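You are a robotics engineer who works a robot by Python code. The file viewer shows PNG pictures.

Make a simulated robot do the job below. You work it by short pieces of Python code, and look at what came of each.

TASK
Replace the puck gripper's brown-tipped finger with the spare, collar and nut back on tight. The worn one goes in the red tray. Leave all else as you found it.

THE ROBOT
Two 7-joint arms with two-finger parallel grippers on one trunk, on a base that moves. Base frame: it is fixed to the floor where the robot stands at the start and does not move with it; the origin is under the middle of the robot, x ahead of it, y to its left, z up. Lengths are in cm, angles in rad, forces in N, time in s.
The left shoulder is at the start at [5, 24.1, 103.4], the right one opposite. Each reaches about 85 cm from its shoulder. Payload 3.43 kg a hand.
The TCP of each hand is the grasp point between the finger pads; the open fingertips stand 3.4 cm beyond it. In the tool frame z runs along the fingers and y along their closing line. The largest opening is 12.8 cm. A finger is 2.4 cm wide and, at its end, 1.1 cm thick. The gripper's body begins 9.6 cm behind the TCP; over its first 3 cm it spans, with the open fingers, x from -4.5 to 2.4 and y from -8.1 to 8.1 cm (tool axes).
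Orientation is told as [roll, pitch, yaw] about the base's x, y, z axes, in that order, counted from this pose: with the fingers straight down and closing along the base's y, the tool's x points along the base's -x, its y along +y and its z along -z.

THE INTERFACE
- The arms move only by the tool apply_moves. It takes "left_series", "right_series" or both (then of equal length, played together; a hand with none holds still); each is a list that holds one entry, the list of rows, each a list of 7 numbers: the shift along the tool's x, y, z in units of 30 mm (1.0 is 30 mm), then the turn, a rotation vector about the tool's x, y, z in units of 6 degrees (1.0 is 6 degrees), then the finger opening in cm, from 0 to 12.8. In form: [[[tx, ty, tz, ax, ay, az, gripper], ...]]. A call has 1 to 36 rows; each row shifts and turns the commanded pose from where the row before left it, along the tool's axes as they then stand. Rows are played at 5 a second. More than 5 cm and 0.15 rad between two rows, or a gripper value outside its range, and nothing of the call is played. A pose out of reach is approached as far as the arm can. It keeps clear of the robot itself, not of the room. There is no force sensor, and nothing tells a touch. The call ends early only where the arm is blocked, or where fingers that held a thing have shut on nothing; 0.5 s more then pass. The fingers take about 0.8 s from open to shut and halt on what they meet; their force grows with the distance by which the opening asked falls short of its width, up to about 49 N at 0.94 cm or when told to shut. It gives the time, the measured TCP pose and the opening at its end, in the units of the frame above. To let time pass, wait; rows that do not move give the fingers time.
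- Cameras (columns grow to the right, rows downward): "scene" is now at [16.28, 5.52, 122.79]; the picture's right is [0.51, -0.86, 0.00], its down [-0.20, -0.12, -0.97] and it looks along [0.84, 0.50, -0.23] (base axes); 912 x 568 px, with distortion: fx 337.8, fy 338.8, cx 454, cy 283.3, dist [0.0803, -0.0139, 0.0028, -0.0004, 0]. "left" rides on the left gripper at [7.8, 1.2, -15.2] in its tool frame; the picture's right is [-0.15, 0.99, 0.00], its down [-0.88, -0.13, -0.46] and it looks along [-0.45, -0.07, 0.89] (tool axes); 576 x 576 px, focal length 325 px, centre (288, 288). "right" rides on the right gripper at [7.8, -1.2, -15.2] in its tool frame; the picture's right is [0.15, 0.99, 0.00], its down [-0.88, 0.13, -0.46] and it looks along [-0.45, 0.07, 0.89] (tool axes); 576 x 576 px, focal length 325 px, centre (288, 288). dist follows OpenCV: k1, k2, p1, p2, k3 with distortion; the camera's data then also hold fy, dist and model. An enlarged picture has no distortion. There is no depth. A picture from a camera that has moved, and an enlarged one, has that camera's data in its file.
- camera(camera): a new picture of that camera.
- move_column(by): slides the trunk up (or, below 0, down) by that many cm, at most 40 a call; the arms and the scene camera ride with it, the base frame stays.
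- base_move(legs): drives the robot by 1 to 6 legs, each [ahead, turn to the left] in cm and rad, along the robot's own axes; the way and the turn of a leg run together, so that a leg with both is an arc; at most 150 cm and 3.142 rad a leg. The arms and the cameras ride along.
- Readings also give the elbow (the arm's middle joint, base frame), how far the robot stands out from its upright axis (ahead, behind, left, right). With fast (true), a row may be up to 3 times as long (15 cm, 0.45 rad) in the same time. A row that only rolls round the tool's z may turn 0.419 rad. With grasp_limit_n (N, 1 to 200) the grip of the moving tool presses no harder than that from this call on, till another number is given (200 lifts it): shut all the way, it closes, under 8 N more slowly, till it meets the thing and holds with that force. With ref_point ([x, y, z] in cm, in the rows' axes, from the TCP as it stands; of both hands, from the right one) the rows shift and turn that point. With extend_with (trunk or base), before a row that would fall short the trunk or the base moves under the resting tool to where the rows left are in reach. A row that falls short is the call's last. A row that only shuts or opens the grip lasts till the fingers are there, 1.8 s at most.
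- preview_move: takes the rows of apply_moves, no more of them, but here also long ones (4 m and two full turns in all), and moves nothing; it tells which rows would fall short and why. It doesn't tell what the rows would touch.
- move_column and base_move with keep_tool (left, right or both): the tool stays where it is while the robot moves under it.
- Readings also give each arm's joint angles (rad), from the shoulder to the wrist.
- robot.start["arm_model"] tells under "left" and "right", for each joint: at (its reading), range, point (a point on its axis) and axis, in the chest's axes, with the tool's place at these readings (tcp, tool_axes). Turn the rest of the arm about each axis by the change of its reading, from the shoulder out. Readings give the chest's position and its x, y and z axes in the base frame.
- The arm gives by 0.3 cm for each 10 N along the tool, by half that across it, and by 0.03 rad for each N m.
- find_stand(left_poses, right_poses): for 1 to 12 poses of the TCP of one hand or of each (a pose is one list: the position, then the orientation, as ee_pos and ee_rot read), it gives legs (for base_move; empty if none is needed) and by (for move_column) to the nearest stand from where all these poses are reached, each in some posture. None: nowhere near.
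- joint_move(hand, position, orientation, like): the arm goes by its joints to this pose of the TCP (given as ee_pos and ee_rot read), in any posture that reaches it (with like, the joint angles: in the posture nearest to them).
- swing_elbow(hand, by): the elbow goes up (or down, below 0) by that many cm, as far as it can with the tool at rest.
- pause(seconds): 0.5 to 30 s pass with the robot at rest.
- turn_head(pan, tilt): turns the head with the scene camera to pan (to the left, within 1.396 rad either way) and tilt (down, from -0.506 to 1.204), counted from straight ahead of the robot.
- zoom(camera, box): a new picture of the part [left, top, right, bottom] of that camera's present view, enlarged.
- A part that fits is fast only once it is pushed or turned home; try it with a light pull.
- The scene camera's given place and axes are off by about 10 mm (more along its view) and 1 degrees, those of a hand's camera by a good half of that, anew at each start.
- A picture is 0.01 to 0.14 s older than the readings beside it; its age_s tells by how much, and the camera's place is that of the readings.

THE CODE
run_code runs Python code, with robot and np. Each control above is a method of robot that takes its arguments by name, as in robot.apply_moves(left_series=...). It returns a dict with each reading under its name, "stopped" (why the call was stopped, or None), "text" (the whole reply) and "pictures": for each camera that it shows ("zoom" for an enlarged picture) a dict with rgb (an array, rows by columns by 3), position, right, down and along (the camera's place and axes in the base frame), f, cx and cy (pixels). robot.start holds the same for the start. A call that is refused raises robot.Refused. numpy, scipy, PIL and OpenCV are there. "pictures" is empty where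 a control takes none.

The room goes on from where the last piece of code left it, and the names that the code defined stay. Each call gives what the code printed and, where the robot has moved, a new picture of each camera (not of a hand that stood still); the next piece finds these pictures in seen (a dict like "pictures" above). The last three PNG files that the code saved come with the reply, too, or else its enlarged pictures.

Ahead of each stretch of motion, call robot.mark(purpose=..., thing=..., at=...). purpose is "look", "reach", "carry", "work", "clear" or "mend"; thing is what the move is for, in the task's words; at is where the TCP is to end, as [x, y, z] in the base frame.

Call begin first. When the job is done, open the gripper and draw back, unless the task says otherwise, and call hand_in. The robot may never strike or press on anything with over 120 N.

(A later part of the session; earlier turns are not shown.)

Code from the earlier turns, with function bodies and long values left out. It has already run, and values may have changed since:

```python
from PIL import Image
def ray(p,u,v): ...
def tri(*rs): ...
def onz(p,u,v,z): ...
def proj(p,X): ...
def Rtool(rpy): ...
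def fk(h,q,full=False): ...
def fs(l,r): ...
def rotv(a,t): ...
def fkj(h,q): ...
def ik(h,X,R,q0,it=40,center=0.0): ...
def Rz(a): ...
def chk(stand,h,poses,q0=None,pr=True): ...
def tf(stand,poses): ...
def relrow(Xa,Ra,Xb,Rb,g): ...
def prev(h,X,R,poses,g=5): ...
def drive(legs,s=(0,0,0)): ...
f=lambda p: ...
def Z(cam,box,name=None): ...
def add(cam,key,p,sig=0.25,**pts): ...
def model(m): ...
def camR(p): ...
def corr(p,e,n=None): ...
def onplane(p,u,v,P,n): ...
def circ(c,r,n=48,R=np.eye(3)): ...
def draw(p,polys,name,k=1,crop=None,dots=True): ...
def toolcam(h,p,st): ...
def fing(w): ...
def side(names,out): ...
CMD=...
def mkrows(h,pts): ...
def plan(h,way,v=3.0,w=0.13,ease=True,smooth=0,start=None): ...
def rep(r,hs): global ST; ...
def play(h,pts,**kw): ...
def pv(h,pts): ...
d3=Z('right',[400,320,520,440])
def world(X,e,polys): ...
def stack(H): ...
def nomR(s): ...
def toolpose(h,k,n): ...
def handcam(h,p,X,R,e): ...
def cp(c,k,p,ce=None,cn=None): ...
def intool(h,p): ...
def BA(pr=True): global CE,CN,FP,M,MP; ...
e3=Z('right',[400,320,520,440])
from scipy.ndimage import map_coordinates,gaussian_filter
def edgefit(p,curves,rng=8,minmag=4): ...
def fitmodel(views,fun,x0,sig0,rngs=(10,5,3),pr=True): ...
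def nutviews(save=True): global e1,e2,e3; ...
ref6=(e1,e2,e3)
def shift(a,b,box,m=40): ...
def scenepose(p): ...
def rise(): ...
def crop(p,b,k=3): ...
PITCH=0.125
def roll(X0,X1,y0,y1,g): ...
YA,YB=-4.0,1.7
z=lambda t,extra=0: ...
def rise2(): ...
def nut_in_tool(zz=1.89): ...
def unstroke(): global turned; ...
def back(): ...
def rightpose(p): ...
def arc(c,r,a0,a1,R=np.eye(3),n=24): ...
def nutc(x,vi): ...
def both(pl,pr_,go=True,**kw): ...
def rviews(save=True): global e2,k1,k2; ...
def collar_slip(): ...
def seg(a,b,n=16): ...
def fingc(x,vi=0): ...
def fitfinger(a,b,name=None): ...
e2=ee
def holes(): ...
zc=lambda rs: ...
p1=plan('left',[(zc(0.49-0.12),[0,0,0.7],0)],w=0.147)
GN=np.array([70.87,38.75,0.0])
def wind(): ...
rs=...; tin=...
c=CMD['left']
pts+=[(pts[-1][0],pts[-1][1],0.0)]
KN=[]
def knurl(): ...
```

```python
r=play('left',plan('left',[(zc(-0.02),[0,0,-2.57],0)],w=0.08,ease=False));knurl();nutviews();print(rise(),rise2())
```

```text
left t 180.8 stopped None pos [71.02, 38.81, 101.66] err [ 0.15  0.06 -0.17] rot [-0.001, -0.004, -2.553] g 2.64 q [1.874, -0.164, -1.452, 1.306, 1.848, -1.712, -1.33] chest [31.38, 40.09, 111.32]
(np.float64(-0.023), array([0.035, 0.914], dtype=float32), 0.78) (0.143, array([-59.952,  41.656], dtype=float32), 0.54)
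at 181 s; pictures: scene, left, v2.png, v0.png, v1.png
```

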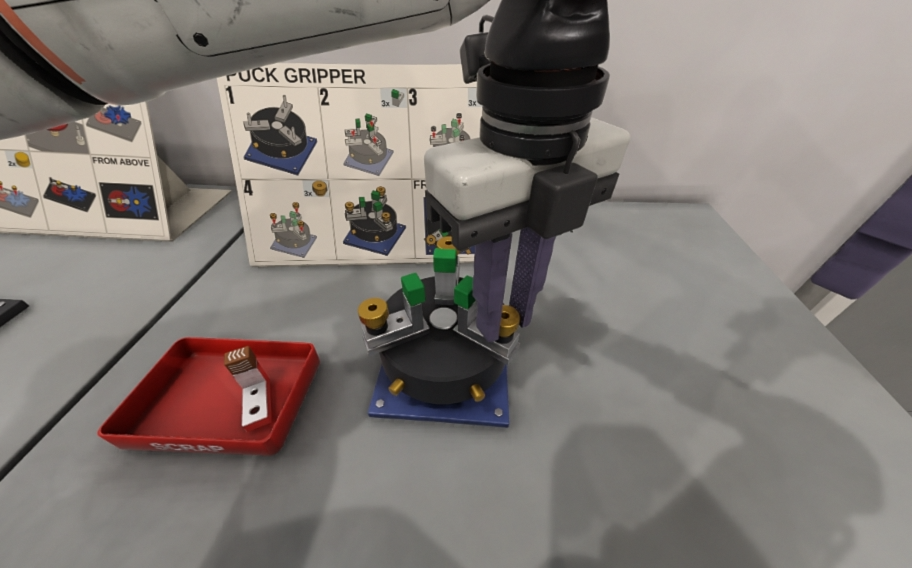

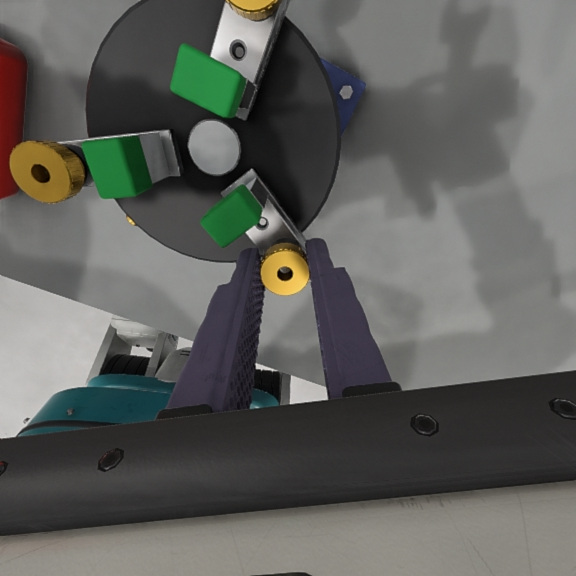

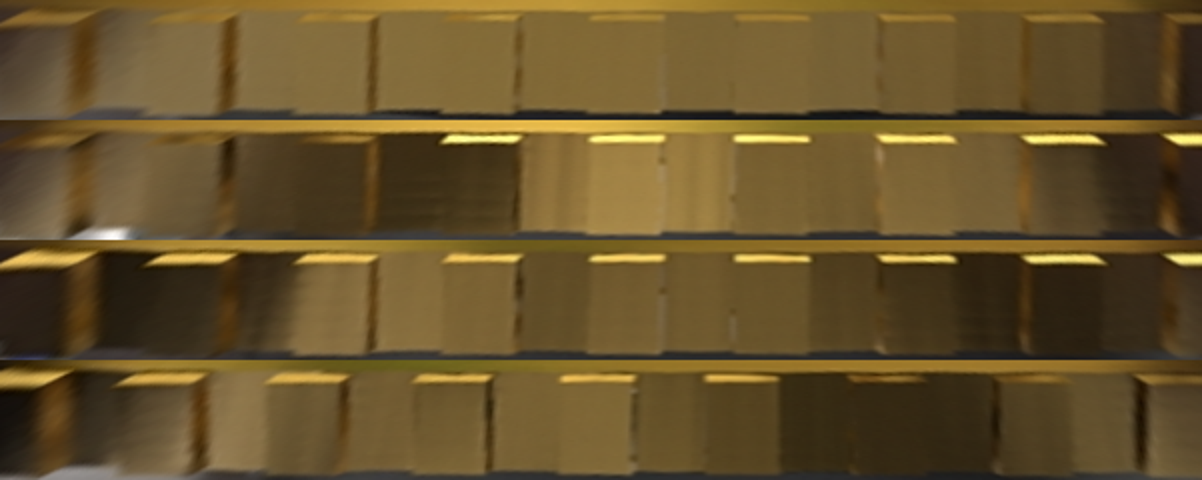

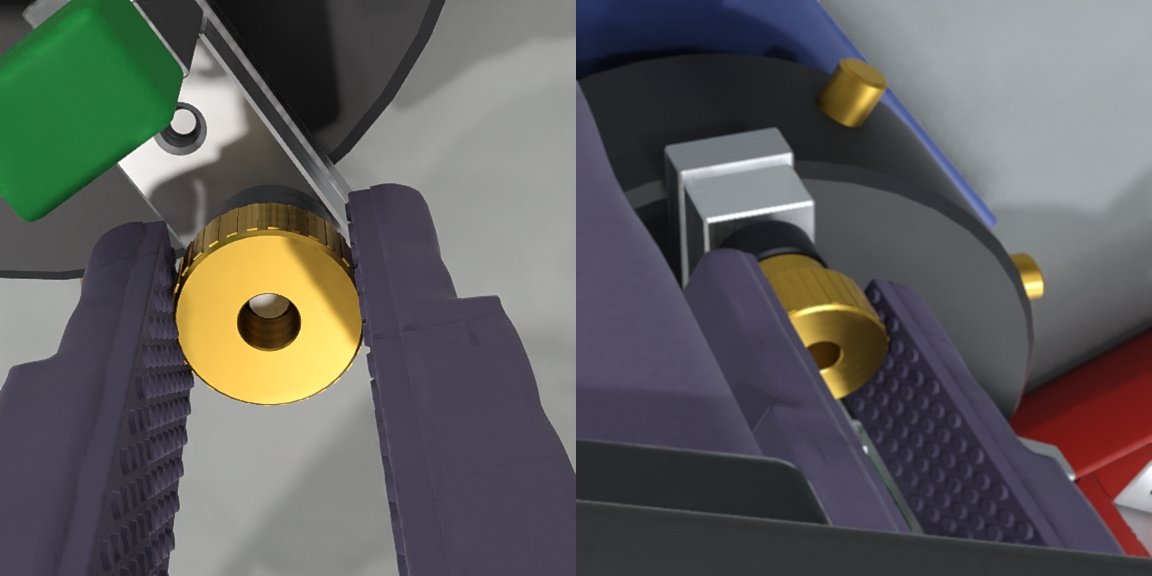

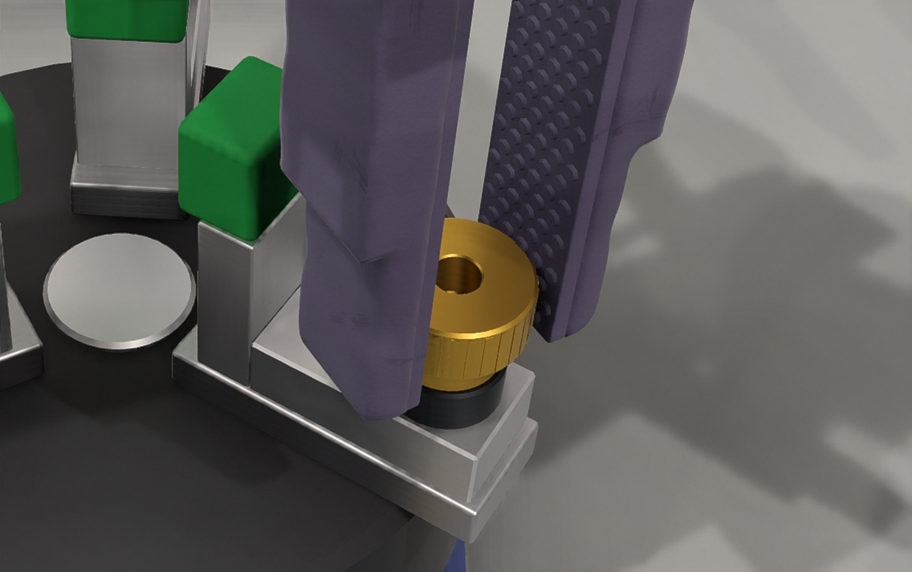

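```python
pe=e2
r=play('left',plan('left',[(zc(-0.02),[0,0,-2.70],0)],w=0.07,ease=False));knurl();nutviews(False);print(rise())
print(shift(pe,e2,(40,225,165,350)),shift(pe,e2,(450,335,525,375),m=9))
Image.fromarray(np.hstack([crop(ref6[1],(385,205,560,440)),crop(pe,(385,205,560,440)),crop(e2,(385,205,560,440))])).save('v0.png')
```

```text
left t 181.5 stopped None pos [70.99, 38.79, 101.69] err [ 0.12  0.04 -0.14] rot [-0.001, -0.002, -2.685] g 2.7 q [1.864, -0.166, -1.438, 1.306, 1.834, -1.723, -1.461] chest [31.36, 40.08, 111.32]
(np.float64(-0.019), array([-0.393,  0.734], dtype=float32), 0.98)
(array([-0.321, -0.098], dtype=float32), 1.0) (array([-1.144, -0.095], dtype=float32), 0.96)
at 182 s; pictures: scene, left, v2.png, v0.png
```

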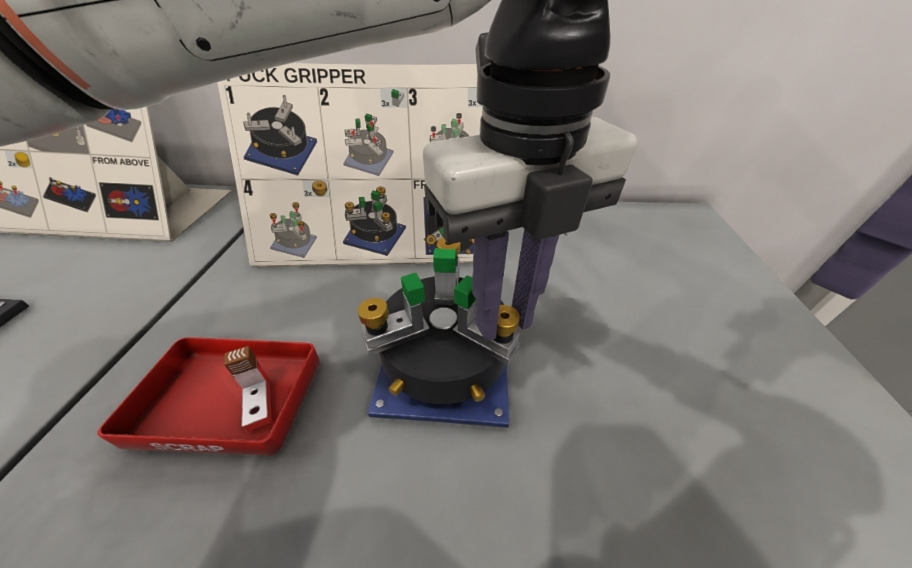

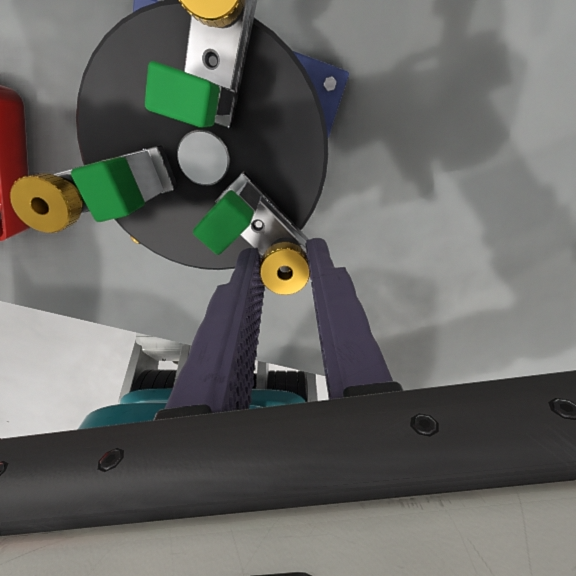

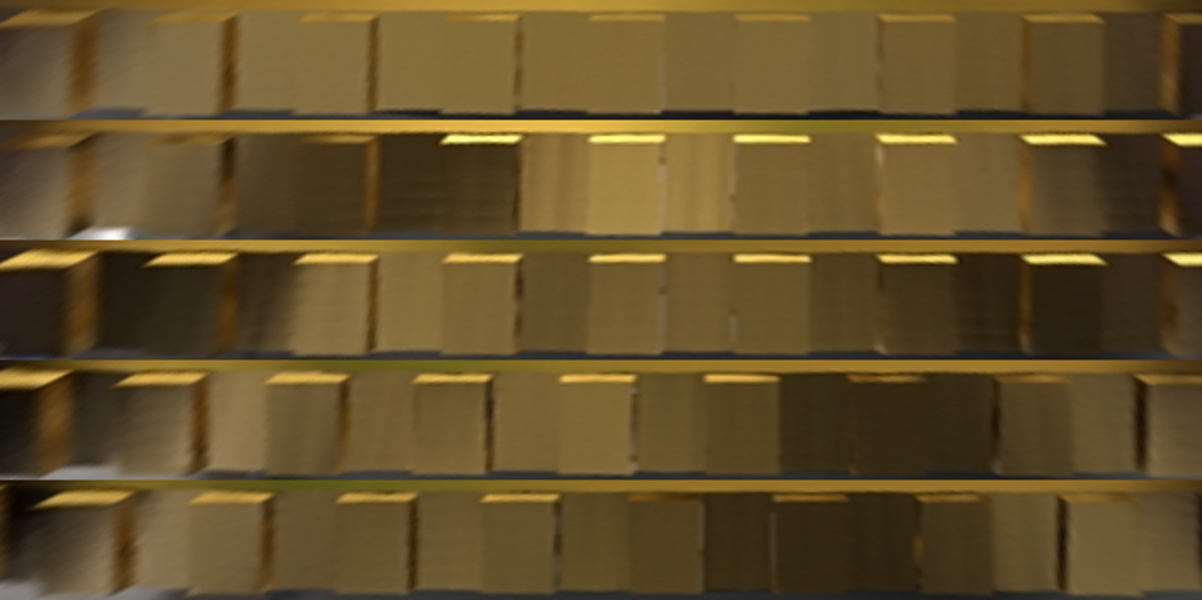

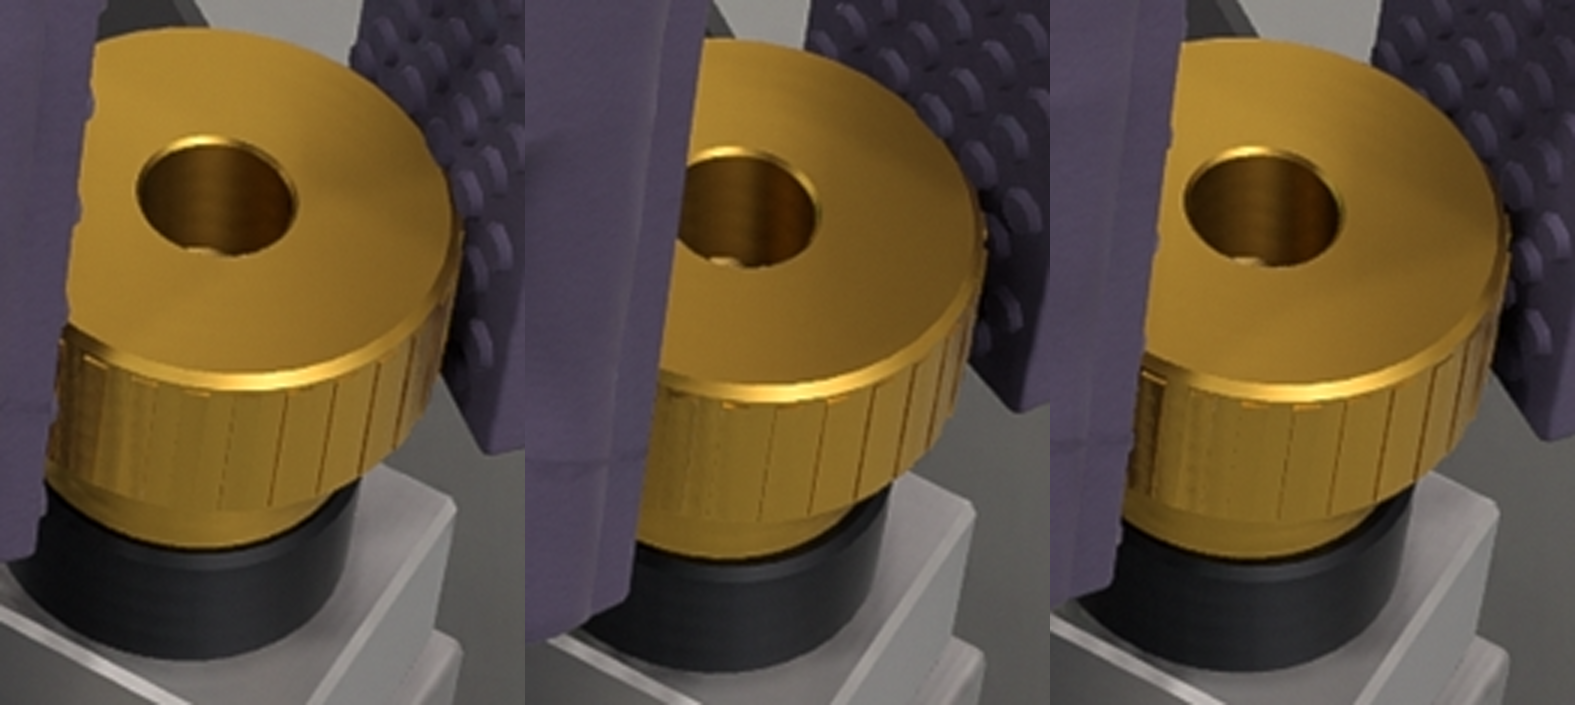

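```python
c=CMD['left'];t=c[0]+[0,0,0.22]
robot.mark(purpose='work',thing='nut',at=list(map(float,t)))
r=play('left',[(c[0]+[0,0,.11],c[1],0.0),(t,c[1],0.0)]);nutviews(False);m=rise();print(m)
if abs(m[0])<0.04:
    c=CMD['left'];end=np.array([61,66,113.0])
    pts=[(c[0],c[1],3.4)]+plan('left',[(t+[0,0,5],c[1],3.4),(t+[-1,2,9],c[1],4.5),(end,[0,0,-2.2],8)],v=2.8,smooth=1,start=[c[0],c[1],3.4])
    print(np.array([np.r_[p[0],p[2]] for p in pts]))
    if pv('left',pts):
        robot.mark(purpose='clear',thing='nut',at=list(map(float,end)))
        r=play('left',pts);nutviews(False);print(rise(),rise2())
        f1=Z('scene',[340,230,540,435]);f2=Z('scene',[90,325,330,465])
        Image.fromarray(f1['rgb']).save('v0.png');Image.fromarray(f2['rgb']).save('v1.png');Image.fromarray(np.hstack([d3['rgb'],e3['rgb']])).save('v2.png')
```

```text
left t 182.0 stopped None pos [70.99, 38.79, 101.69] err [ 0.12  0.04 -0.36] rot [-0.001, -0.002, -2.689] g 2.7 q [1.864, -0.166, -1.436, 1.307, 1.833, -1.724, -1.463] chest [31.4, 40.08, 111.31]
(np.float64(-0.023), array([-0.115,  0.887], dtype=float32), 0.98)
[[ 70.87   38.75  102.05    3.4  ]
 [ 70.87   38.75  103.676   3.4  ]
 [ 70.788  38.914 105.904   3.4  ]
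 [ 70.482  39.526 108.327   3.761]
 [ 69.915  40.809 110.208   4.385]
 [ 69.155  42.808 111.109   4.777]
 [ 68.309  45.195 111.393   5.116]
 [ 67.449  47.643 111.582   5.455]
 [ 66.589  50.09  111.771   5.795]
 [ 65.729  52.538 111.96    6.134]
 [ 64.869  54.986 112.149   6.473]
 [ 64.009  57.433 112.338   6.813]
 [ 63.15   59.881 112.527   7.152]
 [ 62.29   62.329 112.716   7.491]
 [ 61.537  64.47  112.882   7.83 ]
 [ 61.     66.    113.      8.   ]]
16 every row is in reach
left t 187.1 stopped None pos [61.04, 66.01, 112.87] err [ 0.04  0.01 -0.13] rot [0.003, 0.0, -2.2] g 8.1 q [2.227, 0.709, -1.531, 1.829, 2.192, -1.868, -1.257] chest [31.34, 40.09, 111.33]
(np.float64(-0.018), array([-0.77 ,  0.693], dtype=float32), 0.94) (-0.043, array([-0.025, -2.123], dtype=float32), 0.99)
at 187 s; pictures: scene, left, v0.png, v1.png, v2.png
```

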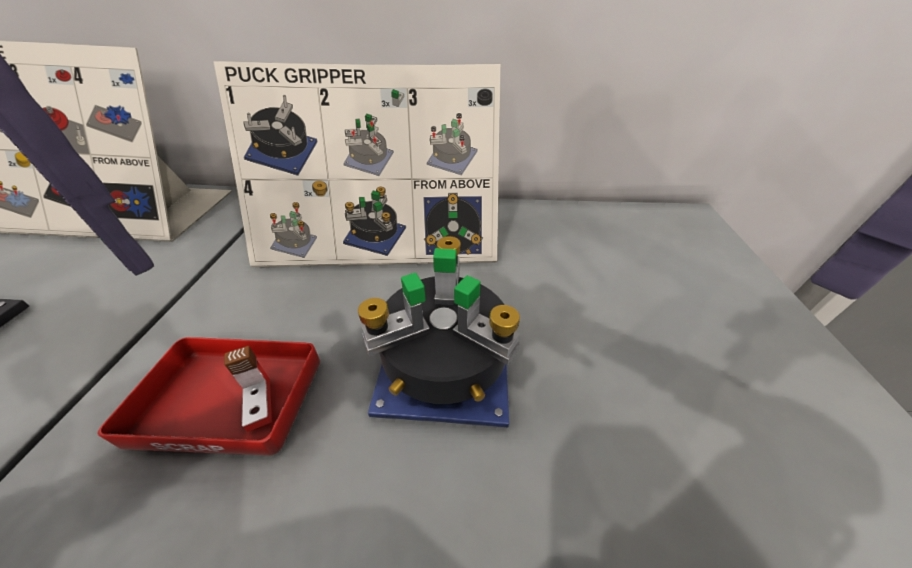

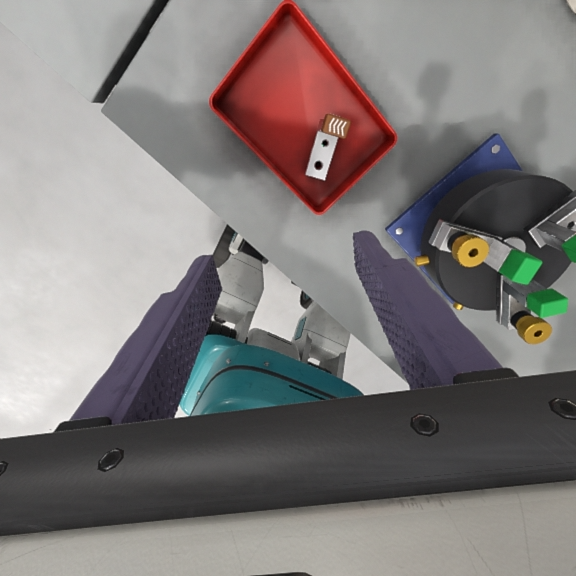

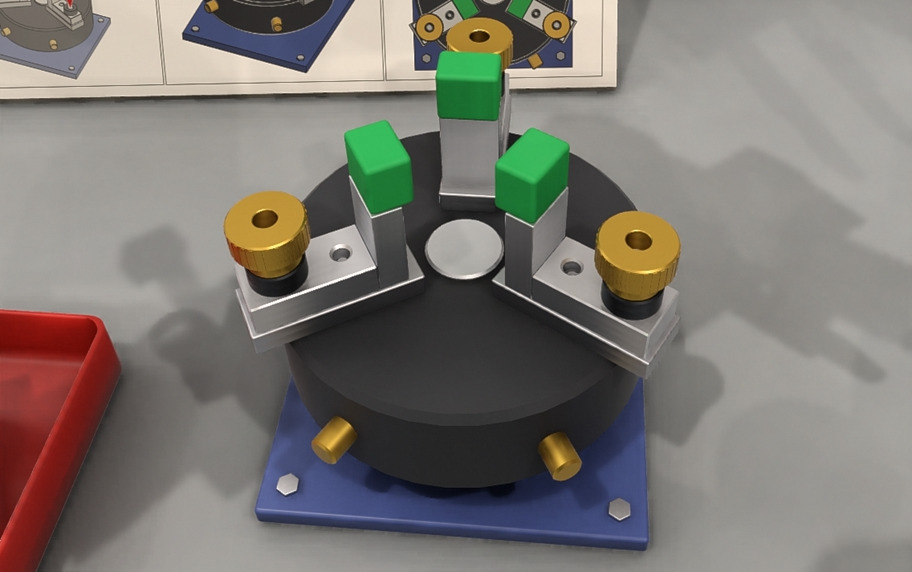

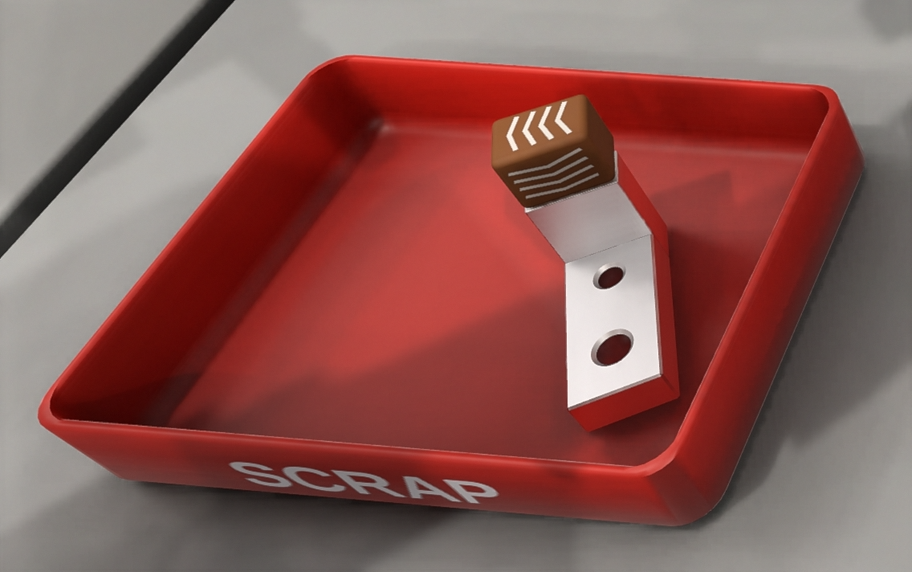

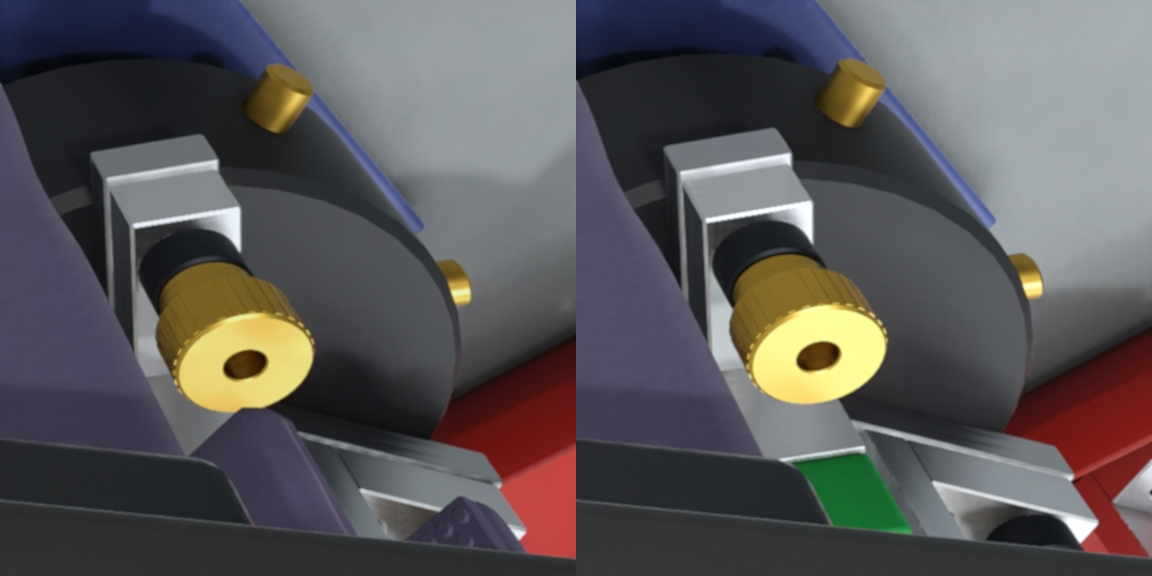

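Request:
hand_in()

```text
Handed in.
```

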